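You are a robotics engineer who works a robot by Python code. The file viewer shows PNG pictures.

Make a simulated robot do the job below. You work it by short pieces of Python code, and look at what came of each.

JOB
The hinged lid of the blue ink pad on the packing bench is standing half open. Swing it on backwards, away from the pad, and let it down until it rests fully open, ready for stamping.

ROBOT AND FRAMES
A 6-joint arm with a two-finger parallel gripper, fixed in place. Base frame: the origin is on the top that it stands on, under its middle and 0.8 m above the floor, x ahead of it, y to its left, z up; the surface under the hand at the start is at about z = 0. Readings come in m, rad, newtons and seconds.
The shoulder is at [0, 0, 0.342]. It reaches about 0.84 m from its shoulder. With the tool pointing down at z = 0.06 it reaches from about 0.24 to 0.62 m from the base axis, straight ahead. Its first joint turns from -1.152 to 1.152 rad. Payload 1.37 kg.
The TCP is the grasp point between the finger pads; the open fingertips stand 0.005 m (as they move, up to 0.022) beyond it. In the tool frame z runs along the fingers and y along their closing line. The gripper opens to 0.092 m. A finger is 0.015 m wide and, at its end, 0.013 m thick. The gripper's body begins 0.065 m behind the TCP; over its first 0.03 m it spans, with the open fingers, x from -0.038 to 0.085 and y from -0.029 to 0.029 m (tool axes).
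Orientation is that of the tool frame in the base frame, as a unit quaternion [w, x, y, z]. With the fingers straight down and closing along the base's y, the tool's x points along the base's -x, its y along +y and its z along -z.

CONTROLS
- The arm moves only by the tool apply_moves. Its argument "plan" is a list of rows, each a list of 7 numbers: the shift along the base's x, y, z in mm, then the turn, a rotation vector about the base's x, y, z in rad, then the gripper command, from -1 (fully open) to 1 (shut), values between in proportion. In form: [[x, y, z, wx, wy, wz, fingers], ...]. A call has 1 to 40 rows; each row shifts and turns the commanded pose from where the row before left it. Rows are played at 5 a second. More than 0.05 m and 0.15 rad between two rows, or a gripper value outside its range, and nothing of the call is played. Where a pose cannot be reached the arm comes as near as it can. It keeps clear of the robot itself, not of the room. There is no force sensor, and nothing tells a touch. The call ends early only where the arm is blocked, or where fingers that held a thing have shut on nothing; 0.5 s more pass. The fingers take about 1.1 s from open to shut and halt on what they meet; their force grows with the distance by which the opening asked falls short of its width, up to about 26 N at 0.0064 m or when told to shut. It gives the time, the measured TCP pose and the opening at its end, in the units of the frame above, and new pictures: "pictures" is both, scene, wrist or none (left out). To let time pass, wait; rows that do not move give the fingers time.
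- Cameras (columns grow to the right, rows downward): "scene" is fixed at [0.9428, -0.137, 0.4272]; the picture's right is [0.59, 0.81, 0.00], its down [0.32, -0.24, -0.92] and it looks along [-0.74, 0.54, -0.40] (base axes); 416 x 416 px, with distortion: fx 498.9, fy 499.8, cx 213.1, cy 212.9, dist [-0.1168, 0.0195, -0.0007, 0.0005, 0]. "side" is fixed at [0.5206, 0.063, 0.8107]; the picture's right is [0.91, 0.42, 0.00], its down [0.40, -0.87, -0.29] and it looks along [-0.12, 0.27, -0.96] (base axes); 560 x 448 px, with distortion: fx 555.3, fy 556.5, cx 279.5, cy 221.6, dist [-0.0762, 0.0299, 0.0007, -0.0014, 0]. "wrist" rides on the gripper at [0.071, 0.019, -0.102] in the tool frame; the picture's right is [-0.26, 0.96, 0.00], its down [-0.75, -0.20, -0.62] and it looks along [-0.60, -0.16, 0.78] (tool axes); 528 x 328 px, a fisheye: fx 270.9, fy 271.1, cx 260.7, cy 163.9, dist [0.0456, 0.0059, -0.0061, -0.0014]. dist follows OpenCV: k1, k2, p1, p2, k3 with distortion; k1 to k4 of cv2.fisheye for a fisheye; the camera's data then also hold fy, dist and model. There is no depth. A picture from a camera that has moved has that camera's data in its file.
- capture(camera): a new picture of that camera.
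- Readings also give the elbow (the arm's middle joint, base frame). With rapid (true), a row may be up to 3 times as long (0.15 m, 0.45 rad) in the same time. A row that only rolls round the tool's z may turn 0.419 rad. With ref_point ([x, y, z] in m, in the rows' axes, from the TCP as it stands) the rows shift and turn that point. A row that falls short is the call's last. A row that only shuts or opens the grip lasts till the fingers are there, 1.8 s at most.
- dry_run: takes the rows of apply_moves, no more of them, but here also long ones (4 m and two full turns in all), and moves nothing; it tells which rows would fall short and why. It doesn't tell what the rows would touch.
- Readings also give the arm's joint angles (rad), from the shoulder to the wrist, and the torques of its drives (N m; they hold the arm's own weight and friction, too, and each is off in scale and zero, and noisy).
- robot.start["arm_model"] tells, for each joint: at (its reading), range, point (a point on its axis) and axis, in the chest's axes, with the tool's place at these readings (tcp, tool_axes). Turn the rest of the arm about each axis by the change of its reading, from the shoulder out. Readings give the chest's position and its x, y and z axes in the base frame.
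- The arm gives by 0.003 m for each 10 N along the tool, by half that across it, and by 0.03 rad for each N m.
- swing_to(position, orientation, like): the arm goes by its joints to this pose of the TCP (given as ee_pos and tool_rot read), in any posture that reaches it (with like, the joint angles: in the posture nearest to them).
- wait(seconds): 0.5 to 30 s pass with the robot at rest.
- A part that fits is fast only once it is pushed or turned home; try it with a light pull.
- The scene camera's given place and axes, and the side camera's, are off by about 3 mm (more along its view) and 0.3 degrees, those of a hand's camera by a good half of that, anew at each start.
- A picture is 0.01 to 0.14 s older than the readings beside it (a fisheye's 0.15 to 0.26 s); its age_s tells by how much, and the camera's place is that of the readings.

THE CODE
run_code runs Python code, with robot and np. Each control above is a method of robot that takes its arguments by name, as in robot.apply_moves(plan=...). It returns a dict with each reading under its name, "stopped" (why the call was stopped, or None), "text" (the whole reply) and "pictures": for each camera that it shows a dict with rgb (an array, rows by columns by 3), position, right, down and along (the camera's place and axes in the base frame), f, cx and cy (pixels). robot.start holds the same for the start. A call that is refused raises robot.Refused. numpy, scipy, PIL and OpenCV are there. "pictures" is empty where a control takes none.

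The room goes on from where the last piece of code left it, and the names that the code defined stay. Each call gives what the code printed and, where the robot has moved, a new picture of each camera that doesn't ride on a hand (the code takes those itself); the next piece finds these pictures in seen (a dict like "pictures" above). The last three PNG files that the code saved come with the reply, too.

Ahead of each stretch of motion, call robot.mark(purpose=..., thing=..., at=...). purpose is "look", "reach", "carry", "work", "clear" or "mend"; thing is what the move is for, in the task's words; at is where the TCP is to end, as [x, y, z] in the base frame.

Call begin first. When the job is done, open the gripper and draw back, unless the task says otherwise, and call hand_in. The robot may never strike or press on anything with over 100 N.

Request:
begin()

```text
The code runs in /workdir/runs/start0.
clock: 0.0
ee_pos: [0.3998, 0.2801, 0.2792]
tool_rot: [0.0, 0.0, 1.0, 0.001]
opening: 0.0922
joint angles: [-0.609, 0.641, 0.0, 1.541, -0.002, 0.958, 0.611]
joint torques: [-0.08, -12.12, 0.9, -3.35, 0.1, -0.05, -0.12]
elbow: [0.1963, 0.1373, 0.6126]
chest position: [-0.0003, -0.0003, 0.3409]
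chest axes: [[1.0, 0.0, 0.0], [0.0, 1.0, 0.0], [0.0, 0.0, 1.0]]
at 0 s; pictures: scene, side
```

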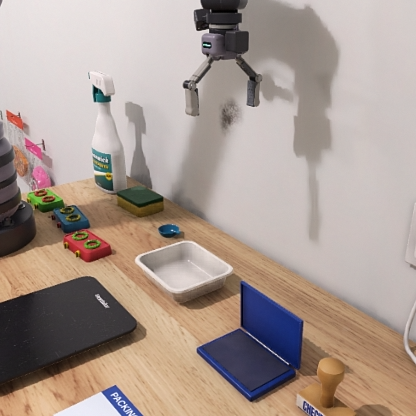

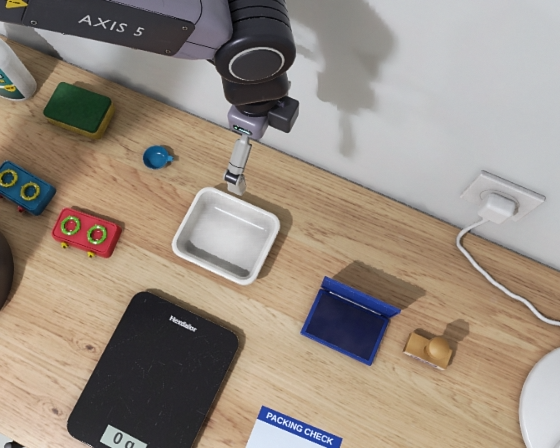

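```python
import cv2, json
from PIL import Image
print(robot.start.keys())
print(robot.start['arm_model'])
P=robot.start['pictures']
for k,v in P.items():
    print(k,{a:b for a,b in v.items() if a!='rgb'})
def crop(rgb,box,s,name):
    x0,y0,x1,y1=box
    im=Image.fromarray(rgb[y0:y1,x0:x1]).resize(((x1-x0)*s,(y1-y0)*s),Image.BICUBIC)
    im.save(name)
crop(P['scene']['rgb'],(180,266,360,416),6,'a.png')
crop(P['side']['rgb'],(290,250,470,390),6,'b.png')
w=robot.capture(camera='wrist')
W0=w['pictures']['wrist']
print({a:b for a,b in W0.items() if a!='rgb'})
crop(W0['rgb'],(0,0,528,328),2,'c.png')
```

```text
dict_keys(['stopped', 'text', 'clock', 'ee_pos', 'tool_rot', 'opening', 'joint angles', 'joint torques', 'elbow', 'chest position', 'chest axes', 'pictures', 'arm_model'])
{'at': [-0.60877, 0.64141, 0.0, 1.54043, -0.00122, 0.95871, 0.60999], 'range': [[-1.11701, 1.11701], [-1.46608, 2.05949], [0.0, 0.0], [0.03491, 2.56563], [-2.86234, 2.86234], [-2.00713, 2.00713], [-3.00197, 3.00197]], 'point': [[0.0, 0.0, -0.122], [0.0, 0.0, 0.0], [0.0528, 0.0368, 0.0862], [0.1959, 0.1366, 0.269], [0.2708, 0.1888, 0.2422], [0.3995, 0.2785, 0.1324], [0.3996, 0.2785, 0.0644]], 'axis': [[0.0, 0.0, -1.0], [-0.5719, 0.8203, 0.0], [0.0, 0.0, 0.0], [-0.5719, 0.8203, 0.0], [0.6719, 0.4684, -0.5737], [-0.5725, 0.8199, -0.001], [0.0014, -0.0002, -1.0]], 'slides': [False, False, False, False, False, False, False], 'tcp': [0.3998, 0.2785, -0.0616], 'tool_axes': [[-1.0, 0.0006, -0.0014], [0.0006, 1.0, -0.0002], [0.0014, -0.0002, -1.0]]}
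scene {'position': array([ 0.9428, -0.137 ,  0.4272]), 'right': array([0.588 , 0.8089, 0.    ]), 'down': array([ 0.3239, -0.2355, -0.9163]), 'along': array([-0.7412,  0.5388, -0.4005]), 'f': 498.9, 'cx': 213.1, 'cy': 212.9, 'fy': 499.8, 'dist': array([-0.1168,  0.0195, -0.0007,  0.0005,  0.    ]), 'model': 'radial', 'age_s': 0.051}
wrist {'position': array([0.3281, 0.298 , 0.3818]), 'right': array([2.621e-01, 9.650e-01, 4.000e-04]), 'down': array([ 0.7531, -0.2048,  0.6253]), 'along': array([ 0.6036, -0.1636, -0.7804]), 'f': 270.9, 'cx': 260.7, 'cy': 163.9, 'fy': 271.1, 'dist': array([ 0.0456,  0.0059, -0.0061, -0.0014]), 'model': 'fisheye', 'age_s': 0.197}
side {'position': array([0.5206, 0.063 , 0.8107]), 'right': array([0.9095, 0.4157, 0.    ]), 'down': array([ 0.3973, -0.8692, -0.2942]), 'along': array([-0.1223,  0.2676, -0.9557]), 'f': 555.3, 'cx': 279.5, 'cy': 221.6, 'fy': 556.5, 'dist': array([-0.0762,  0.0299,  0.0007, -0.0014,  0.    ]), 'model': 'radial', 'age_s': 0.035}
{'position': array([0.3281, 0.298 , 0.3818]), 'right': array([2.621e-01, 9.650e-01, 4.000e-04]), 'down': array([ 0.7531, -0.2048,  0.6253]), 'along': array([ 0.6036, -0.1636, -0.7804]), 'f': 270.9, 'cx': 260.7, 'cy': 163.9, 'fy': 271.1, 'dist': array([ 0.0456,  0.0059, -0.0061, -0.0014]), 'model': 'fisheye', 'age_s': 0.197}
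at 0 s; pictures: a.png, b.png, c.png
```

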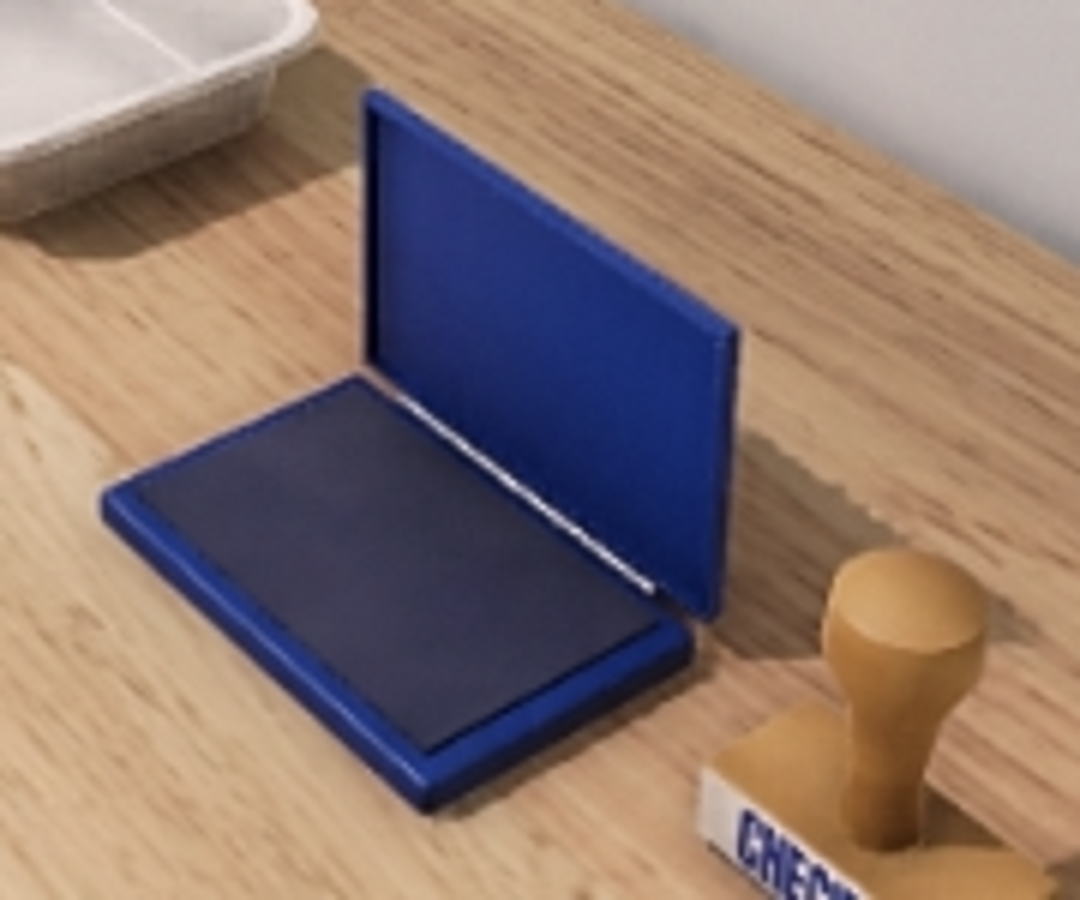

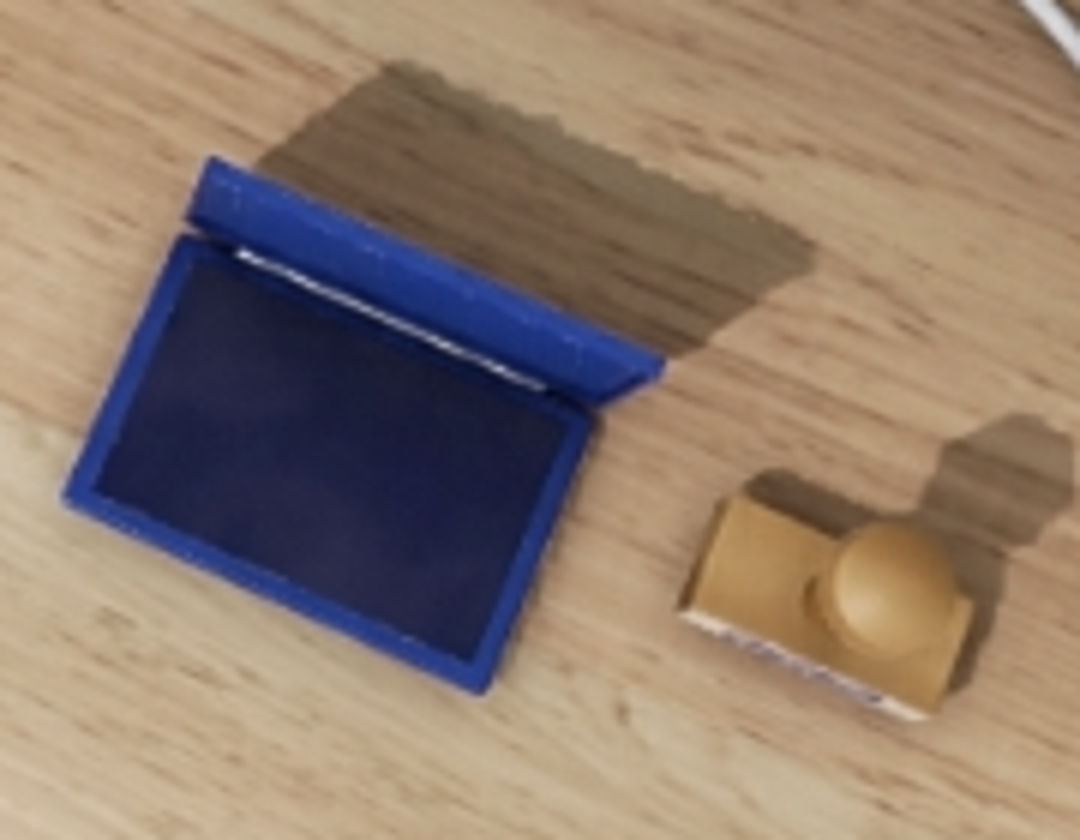

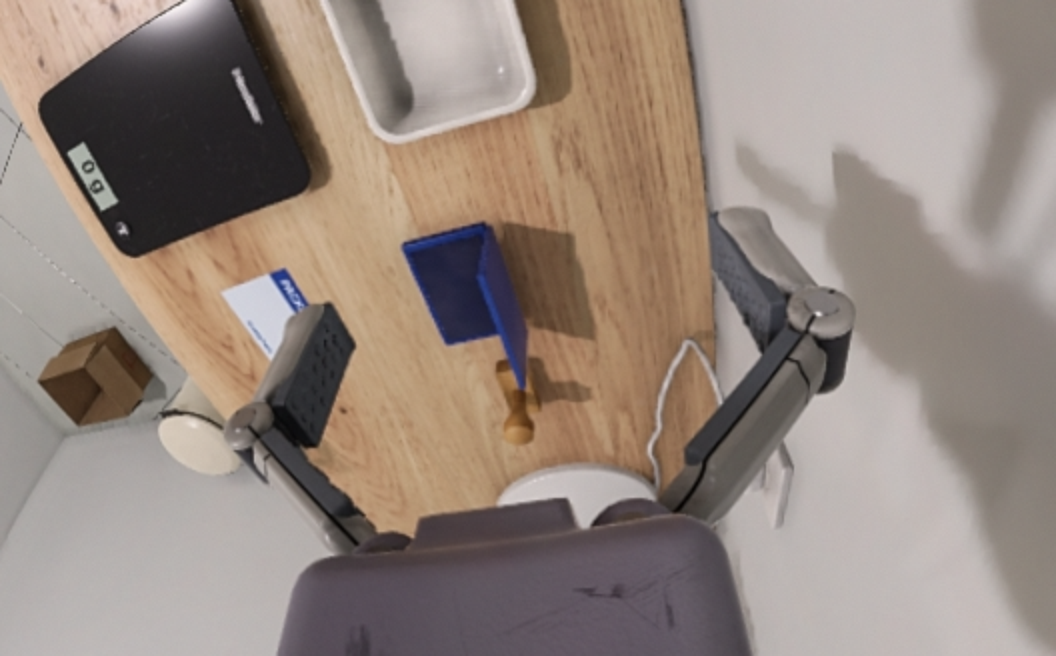

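```python
def KD(c):
    return np.array([[c['f'],0,c['cx']],[0,c['fy'],c['cy']],[0,0,1.]]),np.array(c['dist'],float)
def ray(c,uv):
    K,D=KD(c); p=np.array(uv,float).reshape(1,1,2)
    n=(cv2.fisheye.undistortPoints(p,K,D) if c['model']=='fisheye' else cv2.undistortPoints(p,K,D)).ravel()
    d=n[0]*c['right']+n[1]*c['down']+c['along']
    return np.array(c['position']),d/np.linalg.norm(d)
def proj(c,X):
    K,D=KD(c); X=np.atleast_2d(X)-c['position']
    Xc=np.stack([X@c['right'],X@c['down'],X@c['along']],1)
    if c['model']=='fisheye':
        return cv2.fisheye.projectPoints(Xc.reshape(-1,1,3),np.zeros(3),np.zeros(3),K,D)[0].reshape(-1,2)
    return cv2.projectPoints(Xc,np.zeros(3),np.zeros(3),K,D)[0].reshape(-1,2)
def tri(obs):
    A=np.zeros((3,3));b=np.zeros(3)
    for c,uv in obs:
        o,d=ray(c,uv);M=np.eye(3)-np.outer(d,d);A+=M;b+=M@o
    X=np.linalg.solve(A,b)
    return X,[np.round(proj(c,X)[0]-uv,1) for c,uv in obs]
def onz(c,uv,z=0):
    o,d=ray(c,uv);return o+d*(z-o[2])/d[2]
S=P['scene'];D_=P['side']
sa=lambda x,y:np.array([180+(x+.5)/6-.5,266+(y+.5)/6-.5])
sb=lambda x,y:np.array([290+(x+.5)/6-.5,250+(y+.5)/6-.5])
sc=lambda x,y:np.array([(x+.5)/2-.5,(y+.5)/2-.5])
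np.set_printoptions(precision=4,suppress=True)
pts={'lid top L':((372,90),(212,158)),'lid top R':((735,328),(664,365)),'hinge L':((398,398),(238,254)),'hinge R':((654,590),(545,388)),
'base front L':((102,497),(64,497)),'base front R':((425,790),(484,692)),'base back R':((692,632),(594,415)),'base back L':((357,376),(181,236)),'stamp top':((908,590),(895,585))}
for k,(a,b) in pts.items():
    print(k,*tri([(S,sa(*a)),(D_,sb(*b))]))
print('wall',onz(D_,(330,170)),onz(D_,(450,225)),onz(D_,(100,80)),onz(S,(340,298)),onz(S,(240,238)))
print('tray',onz(D_,(280,220),.03),onz(D_,(250,285),.03))
print('wrist',tri([(S,sa(735,328)),(D_,sb(664,365)),(W0,sc(522,388))]),tri([(S,sa(102,497)),(D_,sb(64,497)),(W0,sc(402,246))]))
```

```text
lid top L [0.5136 0.2216 0.0875] [array([ 0.5, -0.1]), array([-0.4,  0.3])]
lid top R [0.6223 0.2214 0.0875] [array([-0.5,  0.1]), array([ 0.4, -0.2])]
hinge L [0.5282 0.219  0.0153] [array([ 0.1, -0. ]), array([-0.1,  0.1])]
hinge R [0.6083 0.2204 0.0144] [array([-0.4,  0.1]), array([ 0.3, -0.2])]
base front L [0.5135 0.1491 0.0111] [array([ 0.3, -0. ]), array([-0.2,  0.1])]
base front R [0.6217 0.1488 0.0115] [array([-0.1, -0. ]), array([ 0.1, -0. ])]
base back R [0.6213 0.2192 0.0131] [array([-0.1, -0. ]), array([ 0.1, -0. ])]
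base back L [0.5142 0.218  0.0133] [array([-0.2,  0. ]), array([ 0.1, -0.1])]
stamp top [0.6871 0.1997 0.0787] [array([-0.7,  0.1]), array([ 0.5, -0.3])]
wall [0.4539 0.4003 0.    ] [0.6575 0.3941 0.    ] [0.0397 0.3907 0.    ] [0.534  0.4034 0.    ] [0.2796 0.4089 0.    ]
tray [0.4203 0.2841 0.03  ] [0.4217 0.1785 0.03  ]
wrist (array([0.6202, 0.2217, 0.0841]), [array([-1.8,  1.7]), array([-1.5, -0.7]), array([1.8, 1.9])]) (array([0.5118, 0.1495, 0.0088]), [array([-0.2,  0.6]), array([-1.2, -0.5]), array([0.6, 0.9])])
at 0 s; pictures: none, as the robot has not moved
```

```python
from scipy.spatial.transform import Rotation as Rot
def Rq(q): return Rot.from_quat([q[1],q[2],q[3],q[0]])
p0=np.array(robot.start['ee_pos']);R0=Rq(robot.start['tool_rot'])
Rdown=Rot.from_matrix(np.diag([-1.,1,-1]))
G=lambda w:1-2*w/0.092
for pitch in (0,8,12,16):
    Rt=Rot.from_rotvec([0,-np.radians(pitch),0])*Rdown
    rows=[];p=p0;R=R0
    for q in [(0.56,0.222,0.125),(0.56,0.226,0.09),(0.56,0.27,0.07),(0.56,0.292,0.022),(0.54,0.28,0.15)]:
        q=np.array(q);rows.append([*((q-p)*1000),*(Rt*R.inv()).as_rotvec(),G(.024)]);p=q;R=Rt
    print(pitch,Rt.as_matrix()[:,2],robot.dry_run(plan=[[float(a) for a in r] for r in rows])['text'])
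crop(S['rgb'],(160,0,300,140),7,'a.png')
crop(D_['rgb'],(180,0,340,210),5,'b.png')
crop(W0['rgb'],(180,90,320,230),7,'c.png')
```

```text
0 [ 0.  0. -1.] every row is in reach
8 [ 0.1392  0.     -0.9903] every row is in reach
12 [ 0.2079  0.     -0.9781] every row is in reach
16 [ 0.2756  0.     -0.9613] every row is in reach
at 0 s; pictures: scene, side, a.png, b.png, c.png
```

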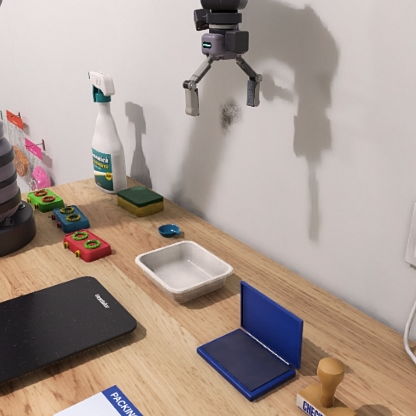

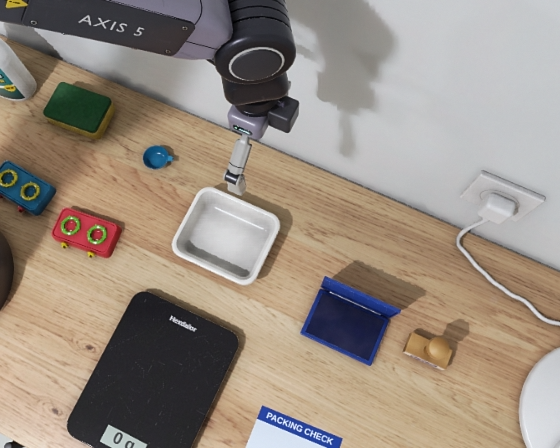

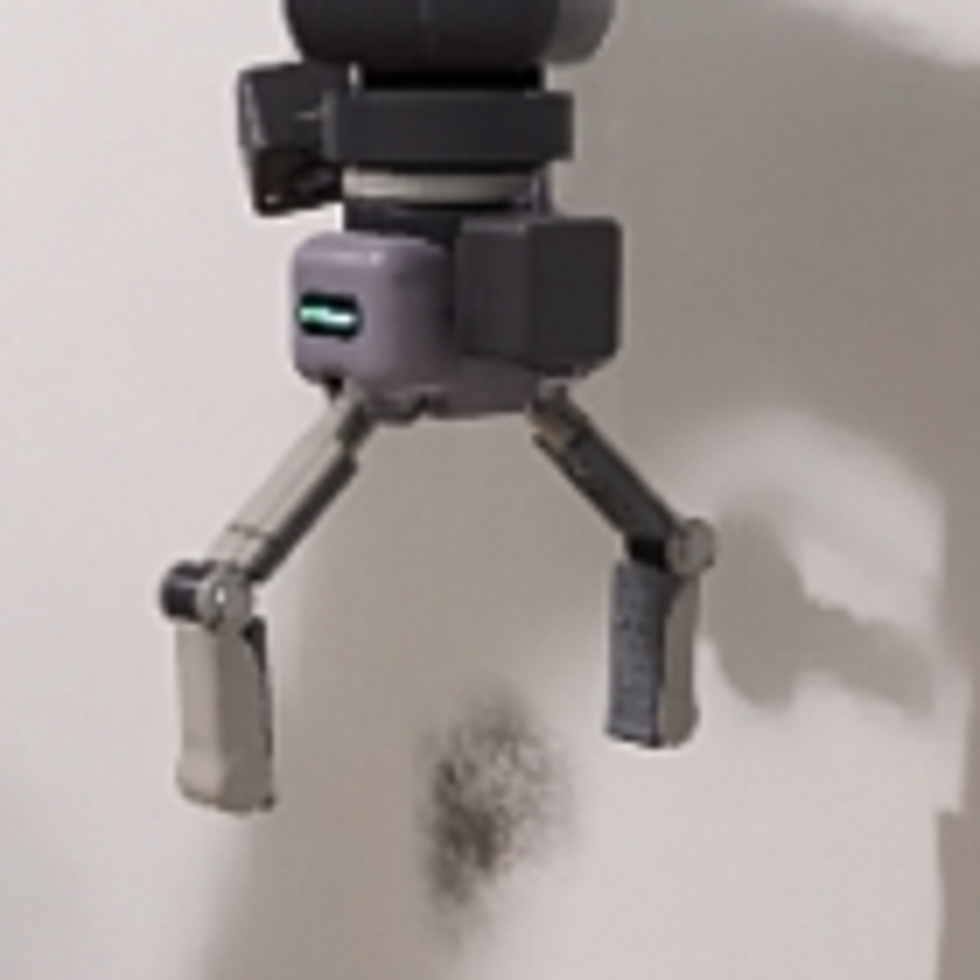

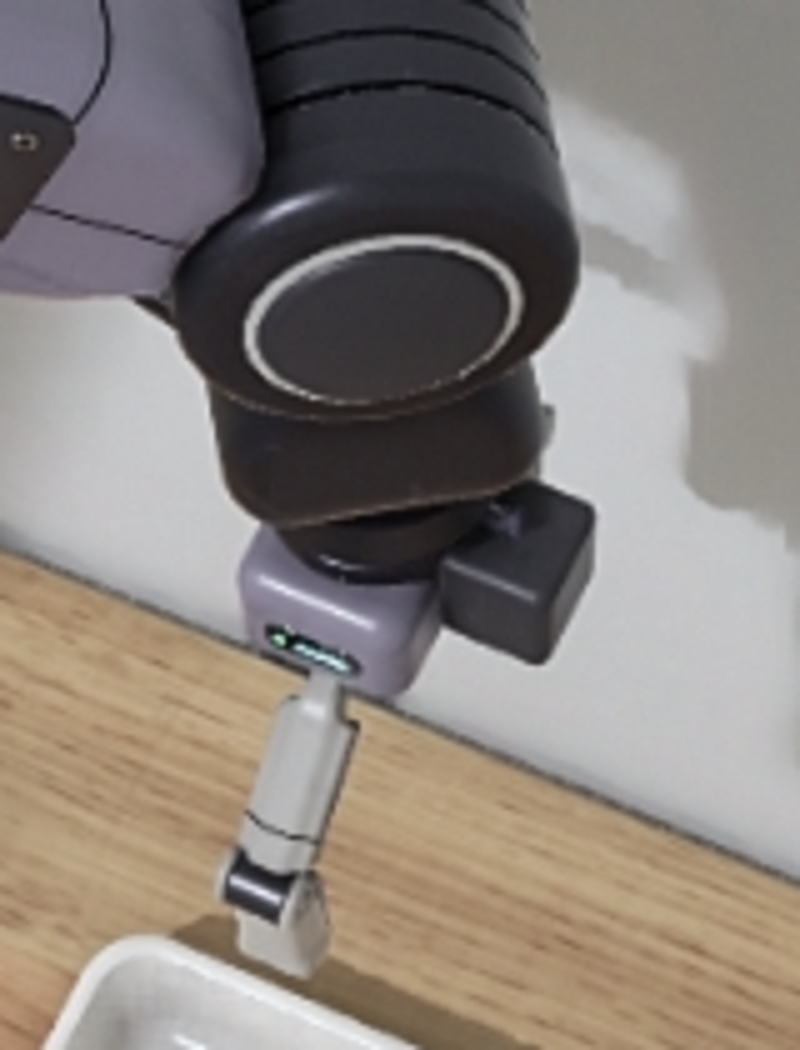

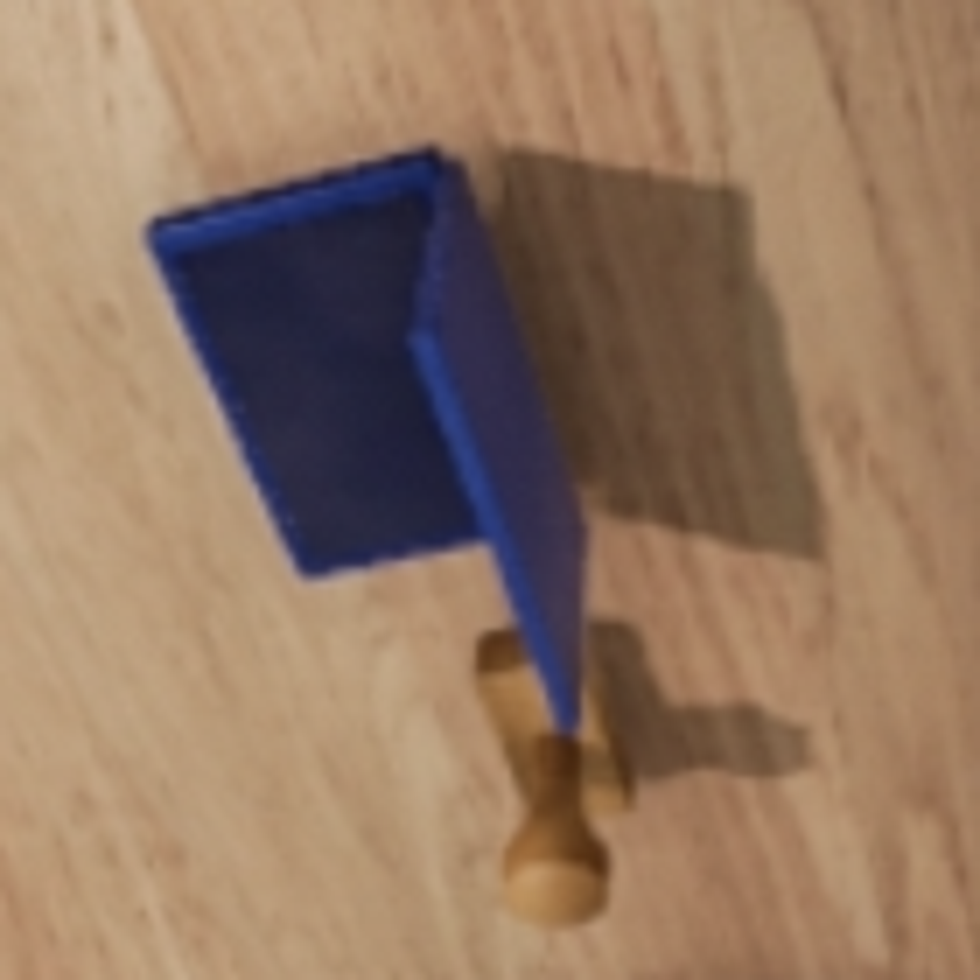

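```python
Rt=Rot.from_rotvec([0,-np.radians(8),0])*Rdown
cur={'p':p0.copy(),'R':R0}
def play(ps,Rs,ws,pictures='both'):
    rows=[];p=cur['p'];R=cur['R']
    for q,Rn,w in zip(ps,Rs,ws):
        rows.append([float(a) for a in (*((q-p)*1000),*(Rn*R.inv()).as_rotvec(),np.clip(G(w),-1,1))]);p=q;R=Rn
    r=robot.apply_moves(plan=rows,pictures=pictures)
    cur['p']=np.array(p);cur['R']=R
    print(r['stopped'],r['text'],'\ncmd',p)
    return r
ease=lambda t:3*t*t-2*t**3
goal=np.array([0.562,0.2215,0.120])
ctrl=np.array([0.55,0.2215,0.21])
n=11;ss=[ease((i+1)/n) for i in range(n)]
dR=(Rt*R0.inv()).as_rotvec()
robot.mark(purpose='reach',thing='lid of the blue ink pad',at=[0.562,0.2215,0.091])
r=play([(1-s)**2*p0+2*s*(1-s)*ctrl+s*s*goal for s in ss],[Rot.from_rotvec(dR*s)*R0 for s in ss],[0.092+(0.024-0.092)*min(1,(i+1)/8) for i in range(n)])
W1=r['pictures']['wrist'];S1=r['pictures']['scene'];r1=r
crop(W1['rgb'],(0,0,528,328),2,'c.png')
crop(S1['rgb'],(180,200,360,416),5,'a.png')
```

```text
None clock: 2.6
ee_pos: [0.5609, 0.2197, 0.1206]
tool_rot: [0.069, -0.001, 0.998, -0.002]
opening: 0.0237
joint angles: [-0.393, 1.138, 0.0, 1.105, -0.082, 0.771, 0.449]
joint torques: [-0.36, -15.96, 0.88, -3.24, 0.01, -0.22, -0.04]
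elbow: [0.3128, 0.1278, 0.4661]
joints allow a turn about the tool's z of: [2.443, -3.316]
chest position: [-0.0003, -0.0003, 0.3409]
chest axes: [[1.0, 0.0, 0.0], [0.0, 1.0, 0.0], [0.0, 0.0, 1.0]] 
cmd [0.562  0.2215 0.12  ]
at 3 s; pictures: scene, side, c.png, a.png
```

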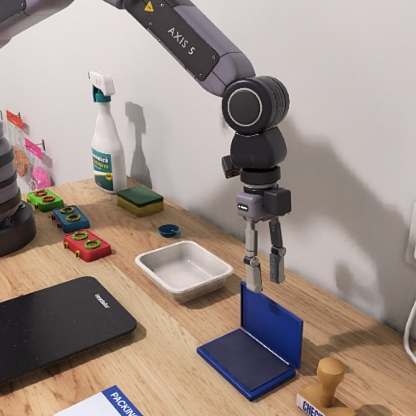

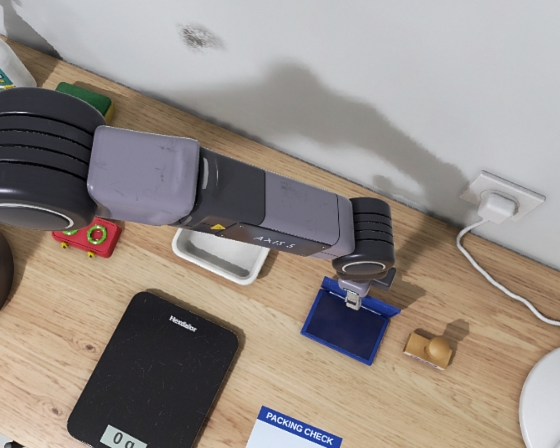

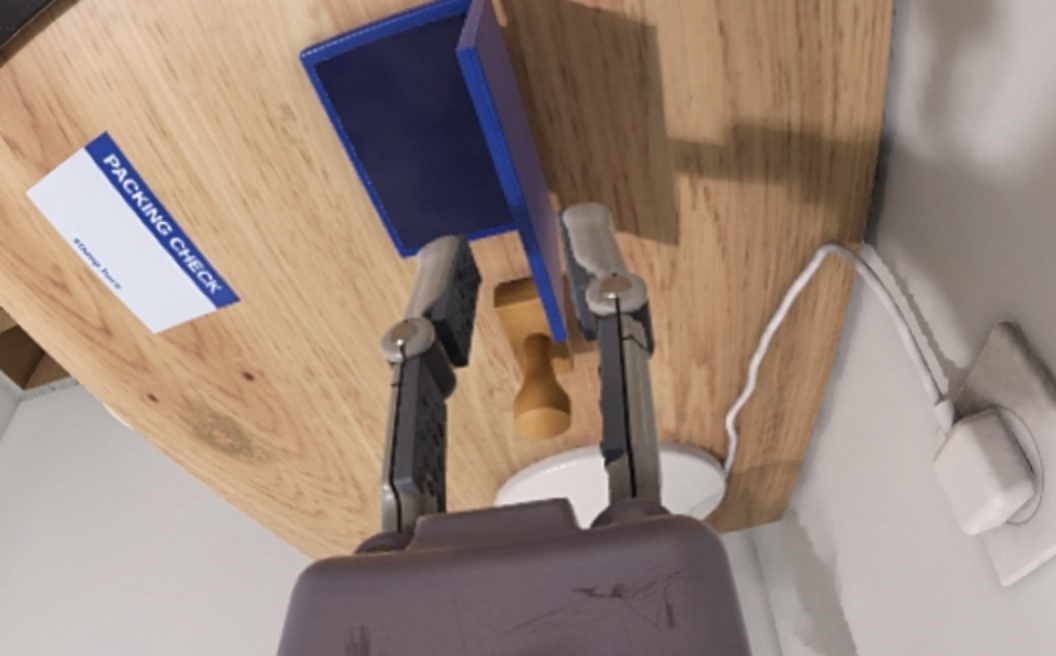

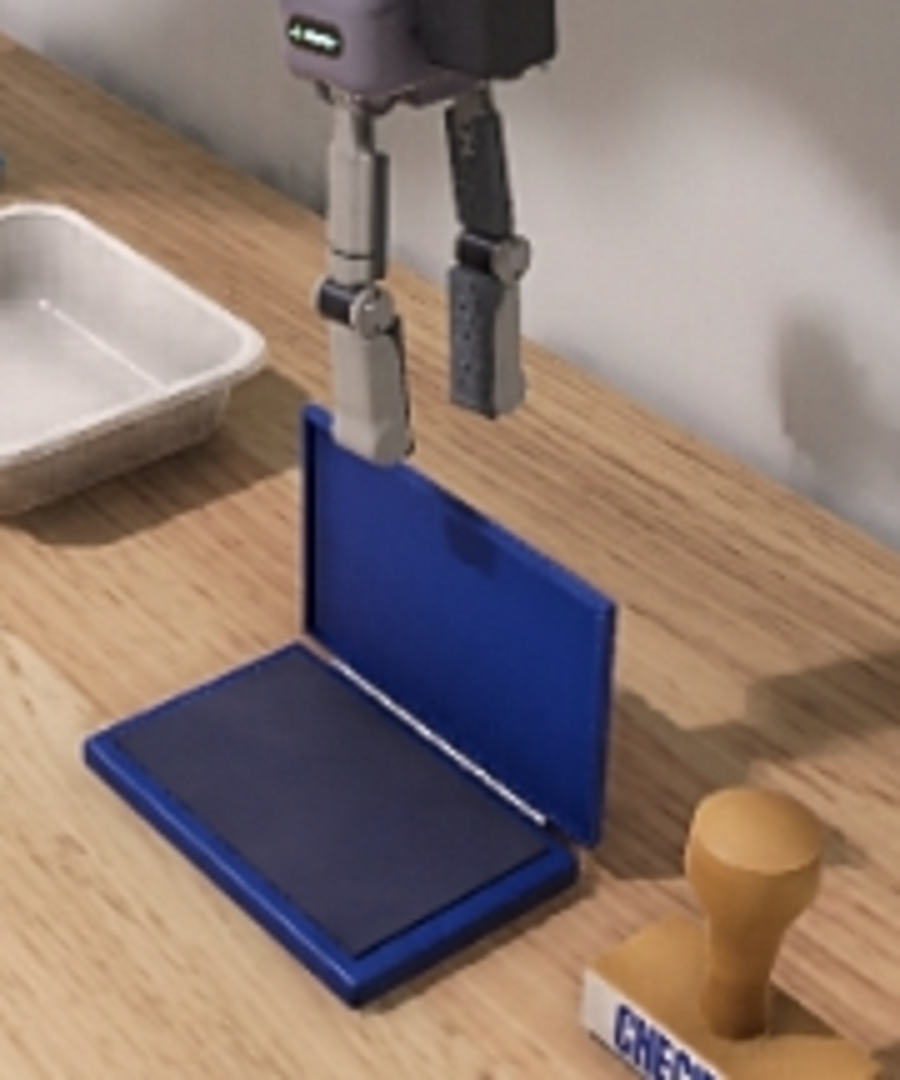

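```python
W1=robot.capture(camera='wrist')['pictures']['wrist']
s5=lambda x,y:np.array([180+(x+.5)/5-.5,200+(y+.5)/5-.5])
print('lid top L',tri([(S,sa(372,90)),(D_,sb(212,158)),(W1,sc(466,50))]))
print('lid top R',tri([(S,sa(735,328)),(D_,sb(664,365)),(W1,sc(561,340))]))
print('base FL',tri([(S,sa(102,497)),(D_,sb(64,497)),(W1,sc(301,58))]))
print('base FR',tri([(S,sa(425,790)),(D_,sb(484,692)),(W1,sc(403,258))]))
print('base FR bottom',onz(S,sa(425,812),0))
for z in (0.083,0.085,0.087):
    print(z,onz(W1,sc(457,51),z),onz(W1,sc(475,47),z),onz(W1,sc(555,341),z),onz(W1,sc(567,338),z))
def fingers(r,ext=0.021):
    p=np.array(r['ee_pos']);M=Rq(r['tool_rot']).as_matrix();w=r['opening']/2;segs=[]
    for sg in (-1,1):
        c=[p+M@np.array([a,sg*w,b]) for a,b in ((-.0075,ext-.03),(-.0075,ext),(.0075,ext),(.0075,ext-.03))]
        segs+=[(c[i],c[i+1]) for i in range(3)]
    return segs
def boxsegs(f):
    segs=[]
    for a in (0,1):
        for b in (0,1):
            segs+=[(f(0,a,b),f(1,a,b)),(f(a,0,b),f(a,1,b)),(f(a,b,0),f(a,b,1))]
    return segs
H=np.array([0.2195,0.0125]);XL,XR=0.5125,0.6215;L=0.073;T=0.005
def lid(th,H=H):
    th=np.radians(th);u=np.array([np.sin(th),np.cos(th)]);nn=np.array([np.cos(th),-np.sin(th)])
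    return boxsegs(lambda i,j,k:np.array([(XL,XR)[i],*(H+u*(0.002,L)[j]+nn*(0,T)[k])]))
def base(H=H): return boxsegs(lambda i,j,k:np.array([(XL,XR)[i],H[0]-(0.001,0.072)[j],(0,0.011)[k]]))
def over(c,segs,box,s,name):
    x0,y0,x1,y1=box
    im=np.array(Image.fromarray(c['rgb'][y0:y1,x0:x1]).resize(((x1-x0)*s,(y1-y0)*s),Image.BICUBIC))
    for a,b in segs:
        uv=(proj(c,np.linspace(a,b,12))-[x0,y0]+.5)*s-.5
        cv2.polylines(im,[np.round(uv).astype(np.int32)],False,(0,255,0),1,cv2.LINE_AA)
    Image.fromarray(im).save(name)
sg=fingers(r1)+lid(0)+base()
over(seen['scene'],sg,(185,245,325,410),7,'a.png')
over(W1,sg,(140,0,350,200),5,'c.png')
```

```text
lid top L (array([0.5123, 0.2215, 0.0865]), [array([-0.2,  0.2]), array([-1.4,  0.1]), array([3.4, 3. ])])
lid top R (array([0.6205, 0.2215, 0.084 ]), [array([-1.8,  1.9]), array([-1.4, -0.5]), array([4.2, 3.8])])
base FL (array([0.5133, 0.1492, 0.0109]), [array([0.3, 0. ]), array([-0.2,  0.1]), array([-0.1,  0.1])])
base FR (array([0.6204, 0.1488, 0.0095]), [array([-0.8,  0.6]), array([-1. , -0.4]), array([1.6, 1.5])])
base FR bottom [ 0.6174  0.153  -0.    ]
0.083 [0.511  0.2179 0.083 ] [0.5114 0.2222 0.083 ] [0.6166 0.2172 0.083 ] [0.6163 0.2216 0.083 ]
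0.085 [0.5105 0.2182 0.085 ] [0.5108 0.2225 0.085 ] [0.6144 0.2175 0.085 ] [0.6141 0.2218 0.085 ]
0.087 [0.5099 0.2186 0.087 ] [0.5102 0.2228 0.087 ] [0.6122 0.2178 0.087 ] [0.6119 0.2221 0.087 ]
at 3 s; pictures: a.png, c.png
```

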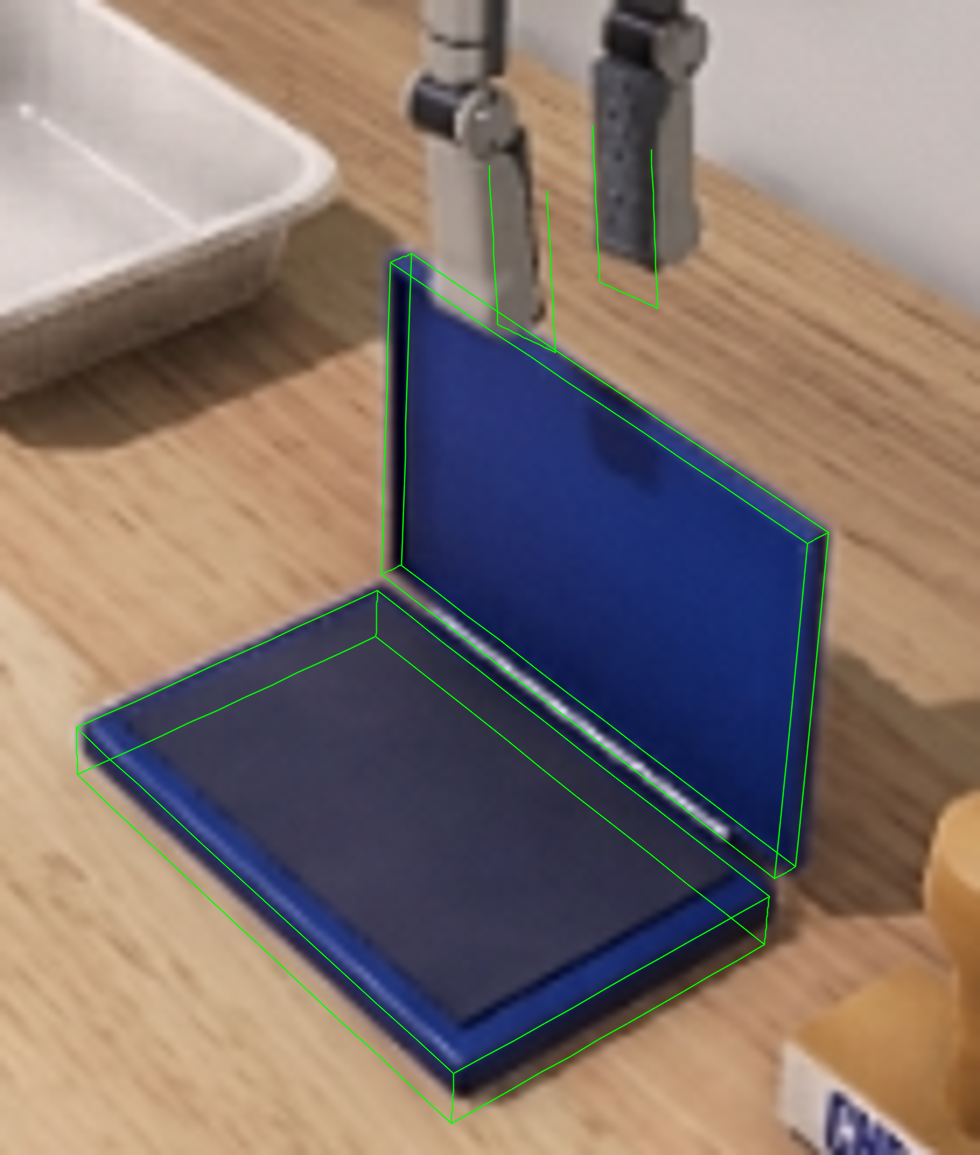

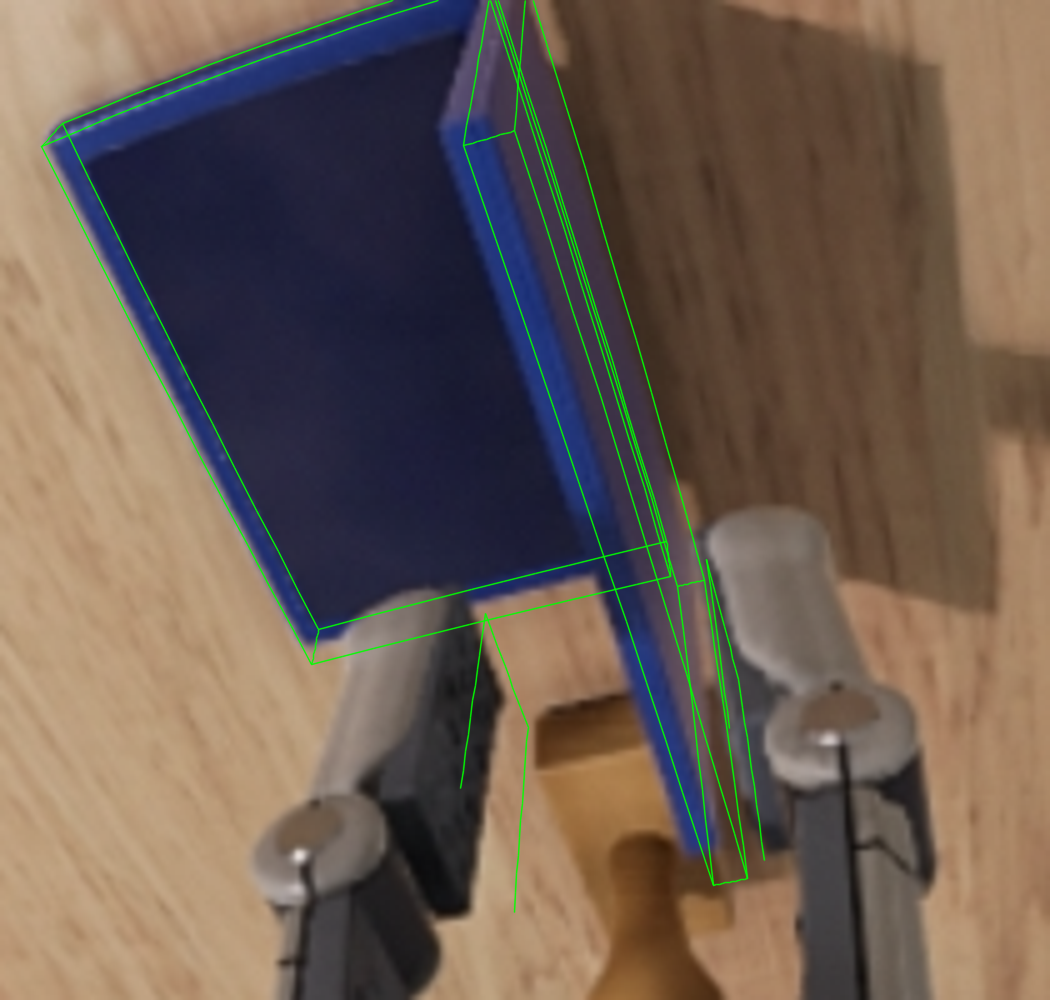

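```python
from scipy.optimize import least_squares
cv=lambda x0,y0,s:(lambda x,y:np.array([x0+(x+.5)/s-.5,y0+(y+.5)/s-.5]))
s7=cv(185,245,7);w5=cv(140,0,5);w07=cv(180,90,7);s07=cv(160,0,7)
def adj(c,d):
    M=np.stack([c['right'],c['down'],c['along']],1);c2=dict(c)
    c2['position']=c['position']+M@d[:3];M2=M@Rot.from_rotvec(d[3:]).as_matrix()
    c2['right'],c2['down'],c2['along']=M2.T;return c2
def tp(r,v): return np.array(r['ee_pos'])+Rq(r['tool_rot']).as_matrix()@np.array(v)
names='xl xr yf yh zb zh ztop ytop T ext hw'.split()
x0=np.r_[np.zeros(18),0.5125,0.6215,0.148,0.2195,0.009,0.011,0.084,0.219,0.005,0.02,0.012]
def res(x,show=False):
    s=adj(S,x[:6]);d=adj(D_,x[6:12]);w0=adj(W0,x[12:18]);w1=adj(W1,x[12:18])
    xl,xr,yf,yh,zb,zh,zt,yt,T,ext,hw=x[18:];xm=(xl+xr)/2
    O=[(s,(xl,yt+T/2,zt),sa(372,90)),(s,(xr,yt+T/2,zt),sa(733,331)),(d,(xl,yt+T,zt),sb(212,156)),(d,(xr,yt+T,zt),sb(666,361)),
    (s,(xl,yf,zb),sa(101,497)),(s,(xr,yf,zb),sa(425,783)),(s,(xr,yf,0),sa(425,816)),(s,(xl,yf,0),sa(101,525)),(s,(xr,yh,0),sa(696,664)),(s,(xr,yh,zb),sa(695,628)),(s,(xl,yh,zb),sa(357,374)),
    (d,(xl,yf,zb),sb(62,498)),(d,(xr,yf,zb),sb(485,695)),(d,(xr,yh,zb),sb(594,415)),(d,(xl,yh,zb),sb(181,234)),
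    (s,(xm-.04,yh,zh),sa(398,398)),(s,(xm+.04,yh,zh),sa(654,590)),(d,(xm-.04,yh,zh),sb(238,254)),(d,(xm+.04,yh,zh),sb(545,388)),
    (w1,(xl,yt,zt),w5(440,125)),(w1,(xl,yt+T,zt),w5(487,114)),(w1,(xr,yt,zt),w5(688,857)),(w1,(xr,yt+T,zt),w5(718,850)),(w1,(xl,yf,zb),w5(48,142)),(w1,(xr,yf,zb),w5(305,648)),
    (w0,(xl,yf,zb),w07(146,236)),(w0,(xr,yf,zb),w07(305,579)),(w0,(xl,yt+T/2,zt),w07(421,335)),(w0,(xr,yt+T/2,zt),w07(567,735)),
    (s,tp(r1,(-.0075,hw,ext)),s7(656,270)),(s,tp(r1,(.0075,hw,ext)),s7(598,248)),(s,tp(r1,(-.0075,-hw,ext)),s7(546,318)),
    (s,tp(robot.start,(-.0075,.046,.005)),s07(660,747)),(s,tp(robot.start,(.0075,.046,.005)),s07(608,738)),(s,tp(robot.start,(-.0075,-.046,.005)),s07(276,806)),
    (w1,tp(r1,(.0075,-hw,ext)),w5(463,590)),(w1,tp(r1,(-.0075,-hw,ext)),w5(503,695)),(w1,tp(r1,(.0075,hw,ext)),w5(695,535))]
    R=[proj(c,np.array(X,float))[0]-uv for c,X,uv in O]
    if show: print(np.round(R,1).tolist())
    pri=np.r_[[.003,.003,.005,.005,.005,.005]*2,[.002,.002,.003,.004,.004,.004]]
    return np.r_[np.ravel(R)/0.6,x[:18]/pri]
f=least_squares(res,x0,x_scale=0.001,loss='soft_l1');res(f.x,True)
print(f.x[:18].reshape(3,6));print(dict(zip(names,np.round(f.x[18:],4))))
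```

```text
[[-0.5, 0.2], [-0.4, -0.1], [0.0, 0.2], [-0.1, -0.3], [-0.3, -1.0], [0.3, 0.6], [0.1, 0.5], [-0.2, -0.6], [-0.1, -0.3], [0.5, 0.5], [0.2, -0.6], [0.3, 0.3], [-0.0, -0.4], [0.3, 0.2], [0.2, -0.5], [0.1, -0.1], [-0.7, -0.1], [-0.3, 0.0], [-0.5, 0.5], [0.0, 0.8], [-0.1, 0.3], [0.3, -0.3], [0.6, -0.2], [-0.4, -1.9], [0.8, -0.4], [-0.3, 0.1], [-0.5, 0.6], [-0.0, 0.8], [0.1, -0.4], [0.2, 0.2], [0.1, -0.3], [0.5, 0.1], [-0.6, 0.2], [0.1, -0.2], [0.7, 0.7], [-0.4, -0.2], [0.4, 1.9], [-0.2, -0.5]]
[[ 0.0013  0.0058  0.0077 -0.0017  0.001   0.0069]
 [ 0.0002  0.0006  0.0023 -0.0015  0.0004 -0.0008]
 [ 0.002   0.0022  0.0016 -0.0006  0.     -0.0051]]
{'xl': np.float64(0.5149), 'xr': np.float64(0.6231), 'yf': np.float64(0.1481), 'yh': np.float64(0.2189), 'zb': np.float64(0.0082), 'zh': np.float64(0.0093), 'ztop': np.float64(0.081), 'ytop': np.float64(0.218), 'T': np.float64(0.0046), 'ext': np.float64(0.0212), 'hw': np.float64(0.0124)}
at 3 s; pictures: none, as the robot has not moved
```

```python
FX=f.x.copy()
H=np.array([0.2189,0.0093]);XL,XR=0.5149,0.6231;L=0.0717;T=0.0046
def base(H=H): return boxsegs(lambda i,j,k:np.array([(XL,XR)[i],H[0]-(0.0,0.0708)[j],(0,0.0082)[k]]))
def arc(th,rad=0.055):
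    t=np.radians(th);return np.array([0.562,H[0]+rad*np.sin(t)+0.012+0.001,H[1]+rad*np.cos(t)+0.022])
a=cur['p'].copy();b=np.array([0.562,0.2265,0.0863]);n=4
robot.mark(purpose='reach',thing='lid of the blue ink pad',at=b.tolist())
ss=[ease((i+1)/n) for i in range(n)]
r=play([a+(b-a)*np.array([s,s*s,s]) for s in ss],[Rt]*n,[0.024]*n,pictures='none')
if r['stopped'] is None:
    robot.mark(purpose='work',thing='lid of the blue ink pad',at=arc(50).tolist())
    ths=[-2,3,9,16,23,30,37,43,48,50]
    r=play([arc(t) for t in ths],[Rt]*len(ths),[0.024]*len(ths))
def show(r,th):
    w=robot.capture(camera='wrist')['pictures']['wrist'];s=robot.capture(camera='scene')['pictures']['scene']
    sg=fingers(r,0.0212)+lid(th,H)+base(H)
    over(adj(s,FX[:6]),sg,(185,250,365,410),6,'a.png')
    over(adj(w,FX[12:18]),sg,(80,0,380,220),4,'c.png')
    crop(s['rgb'],(185,250,365,410),6,'b.png')
    return s,w
S2,W2=show(r,50);r2=r
```

```text
None clock: 3.8
ee_pos: [0.5612, 0.2257, 0.0877]
tool_rot: [0.069, -0.001, 0.998, -0.003]
opening: 0.0237
joint angles: [-0.4, 1.21, 0.0, 1.07, -0.089, 0.737, 0.463]
joint torques: [-0.04, -15.55, 0.71, -3.05, 0.03, -0.2, -0.08]
elbow: [0.3183, 0.135, 0.4395]
joints allow a turn about the tool's z of: [2.443, -3.491]
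chest position: [-0.0003, -0.0003, 0.3409]
chest axes: [[1.0, 0.0, 0.0], [0.0, 1.0, 0.0], [0.0, 0.0, 1.0]] 
cmd [0.562  0.2265 0.0863]
None clock: 6.0
ee_pos: [0.5619, 0.273, 0.0692]
tool_rot: [0.069, -0.001, 0.998, -0.003]
opening: 0.0237
joint angles: [-0.471, 1.319, 0.0, 0.88, -0.093, 0.82, 0.532]
joint torques: [-0.14, -15.91, 1.31, -3.46, 0.08, -0.1, -0.1]
elbow: [0.3141, 0.16, 0.401]
joints allow a turn about the tool's z of: [2.443, -3.491]
chest position: [-0.0003, -0.0003, 0.3409]
chest axes: [[1.0, 0.0, 0.0], [0.0, 1.0, 0.0], [0.0, 0.0, 1.0]] 
cmd [0.562  0.274  0.0667]
at 6 s; pictures: scene, side, a.png, c.png, b.png
```

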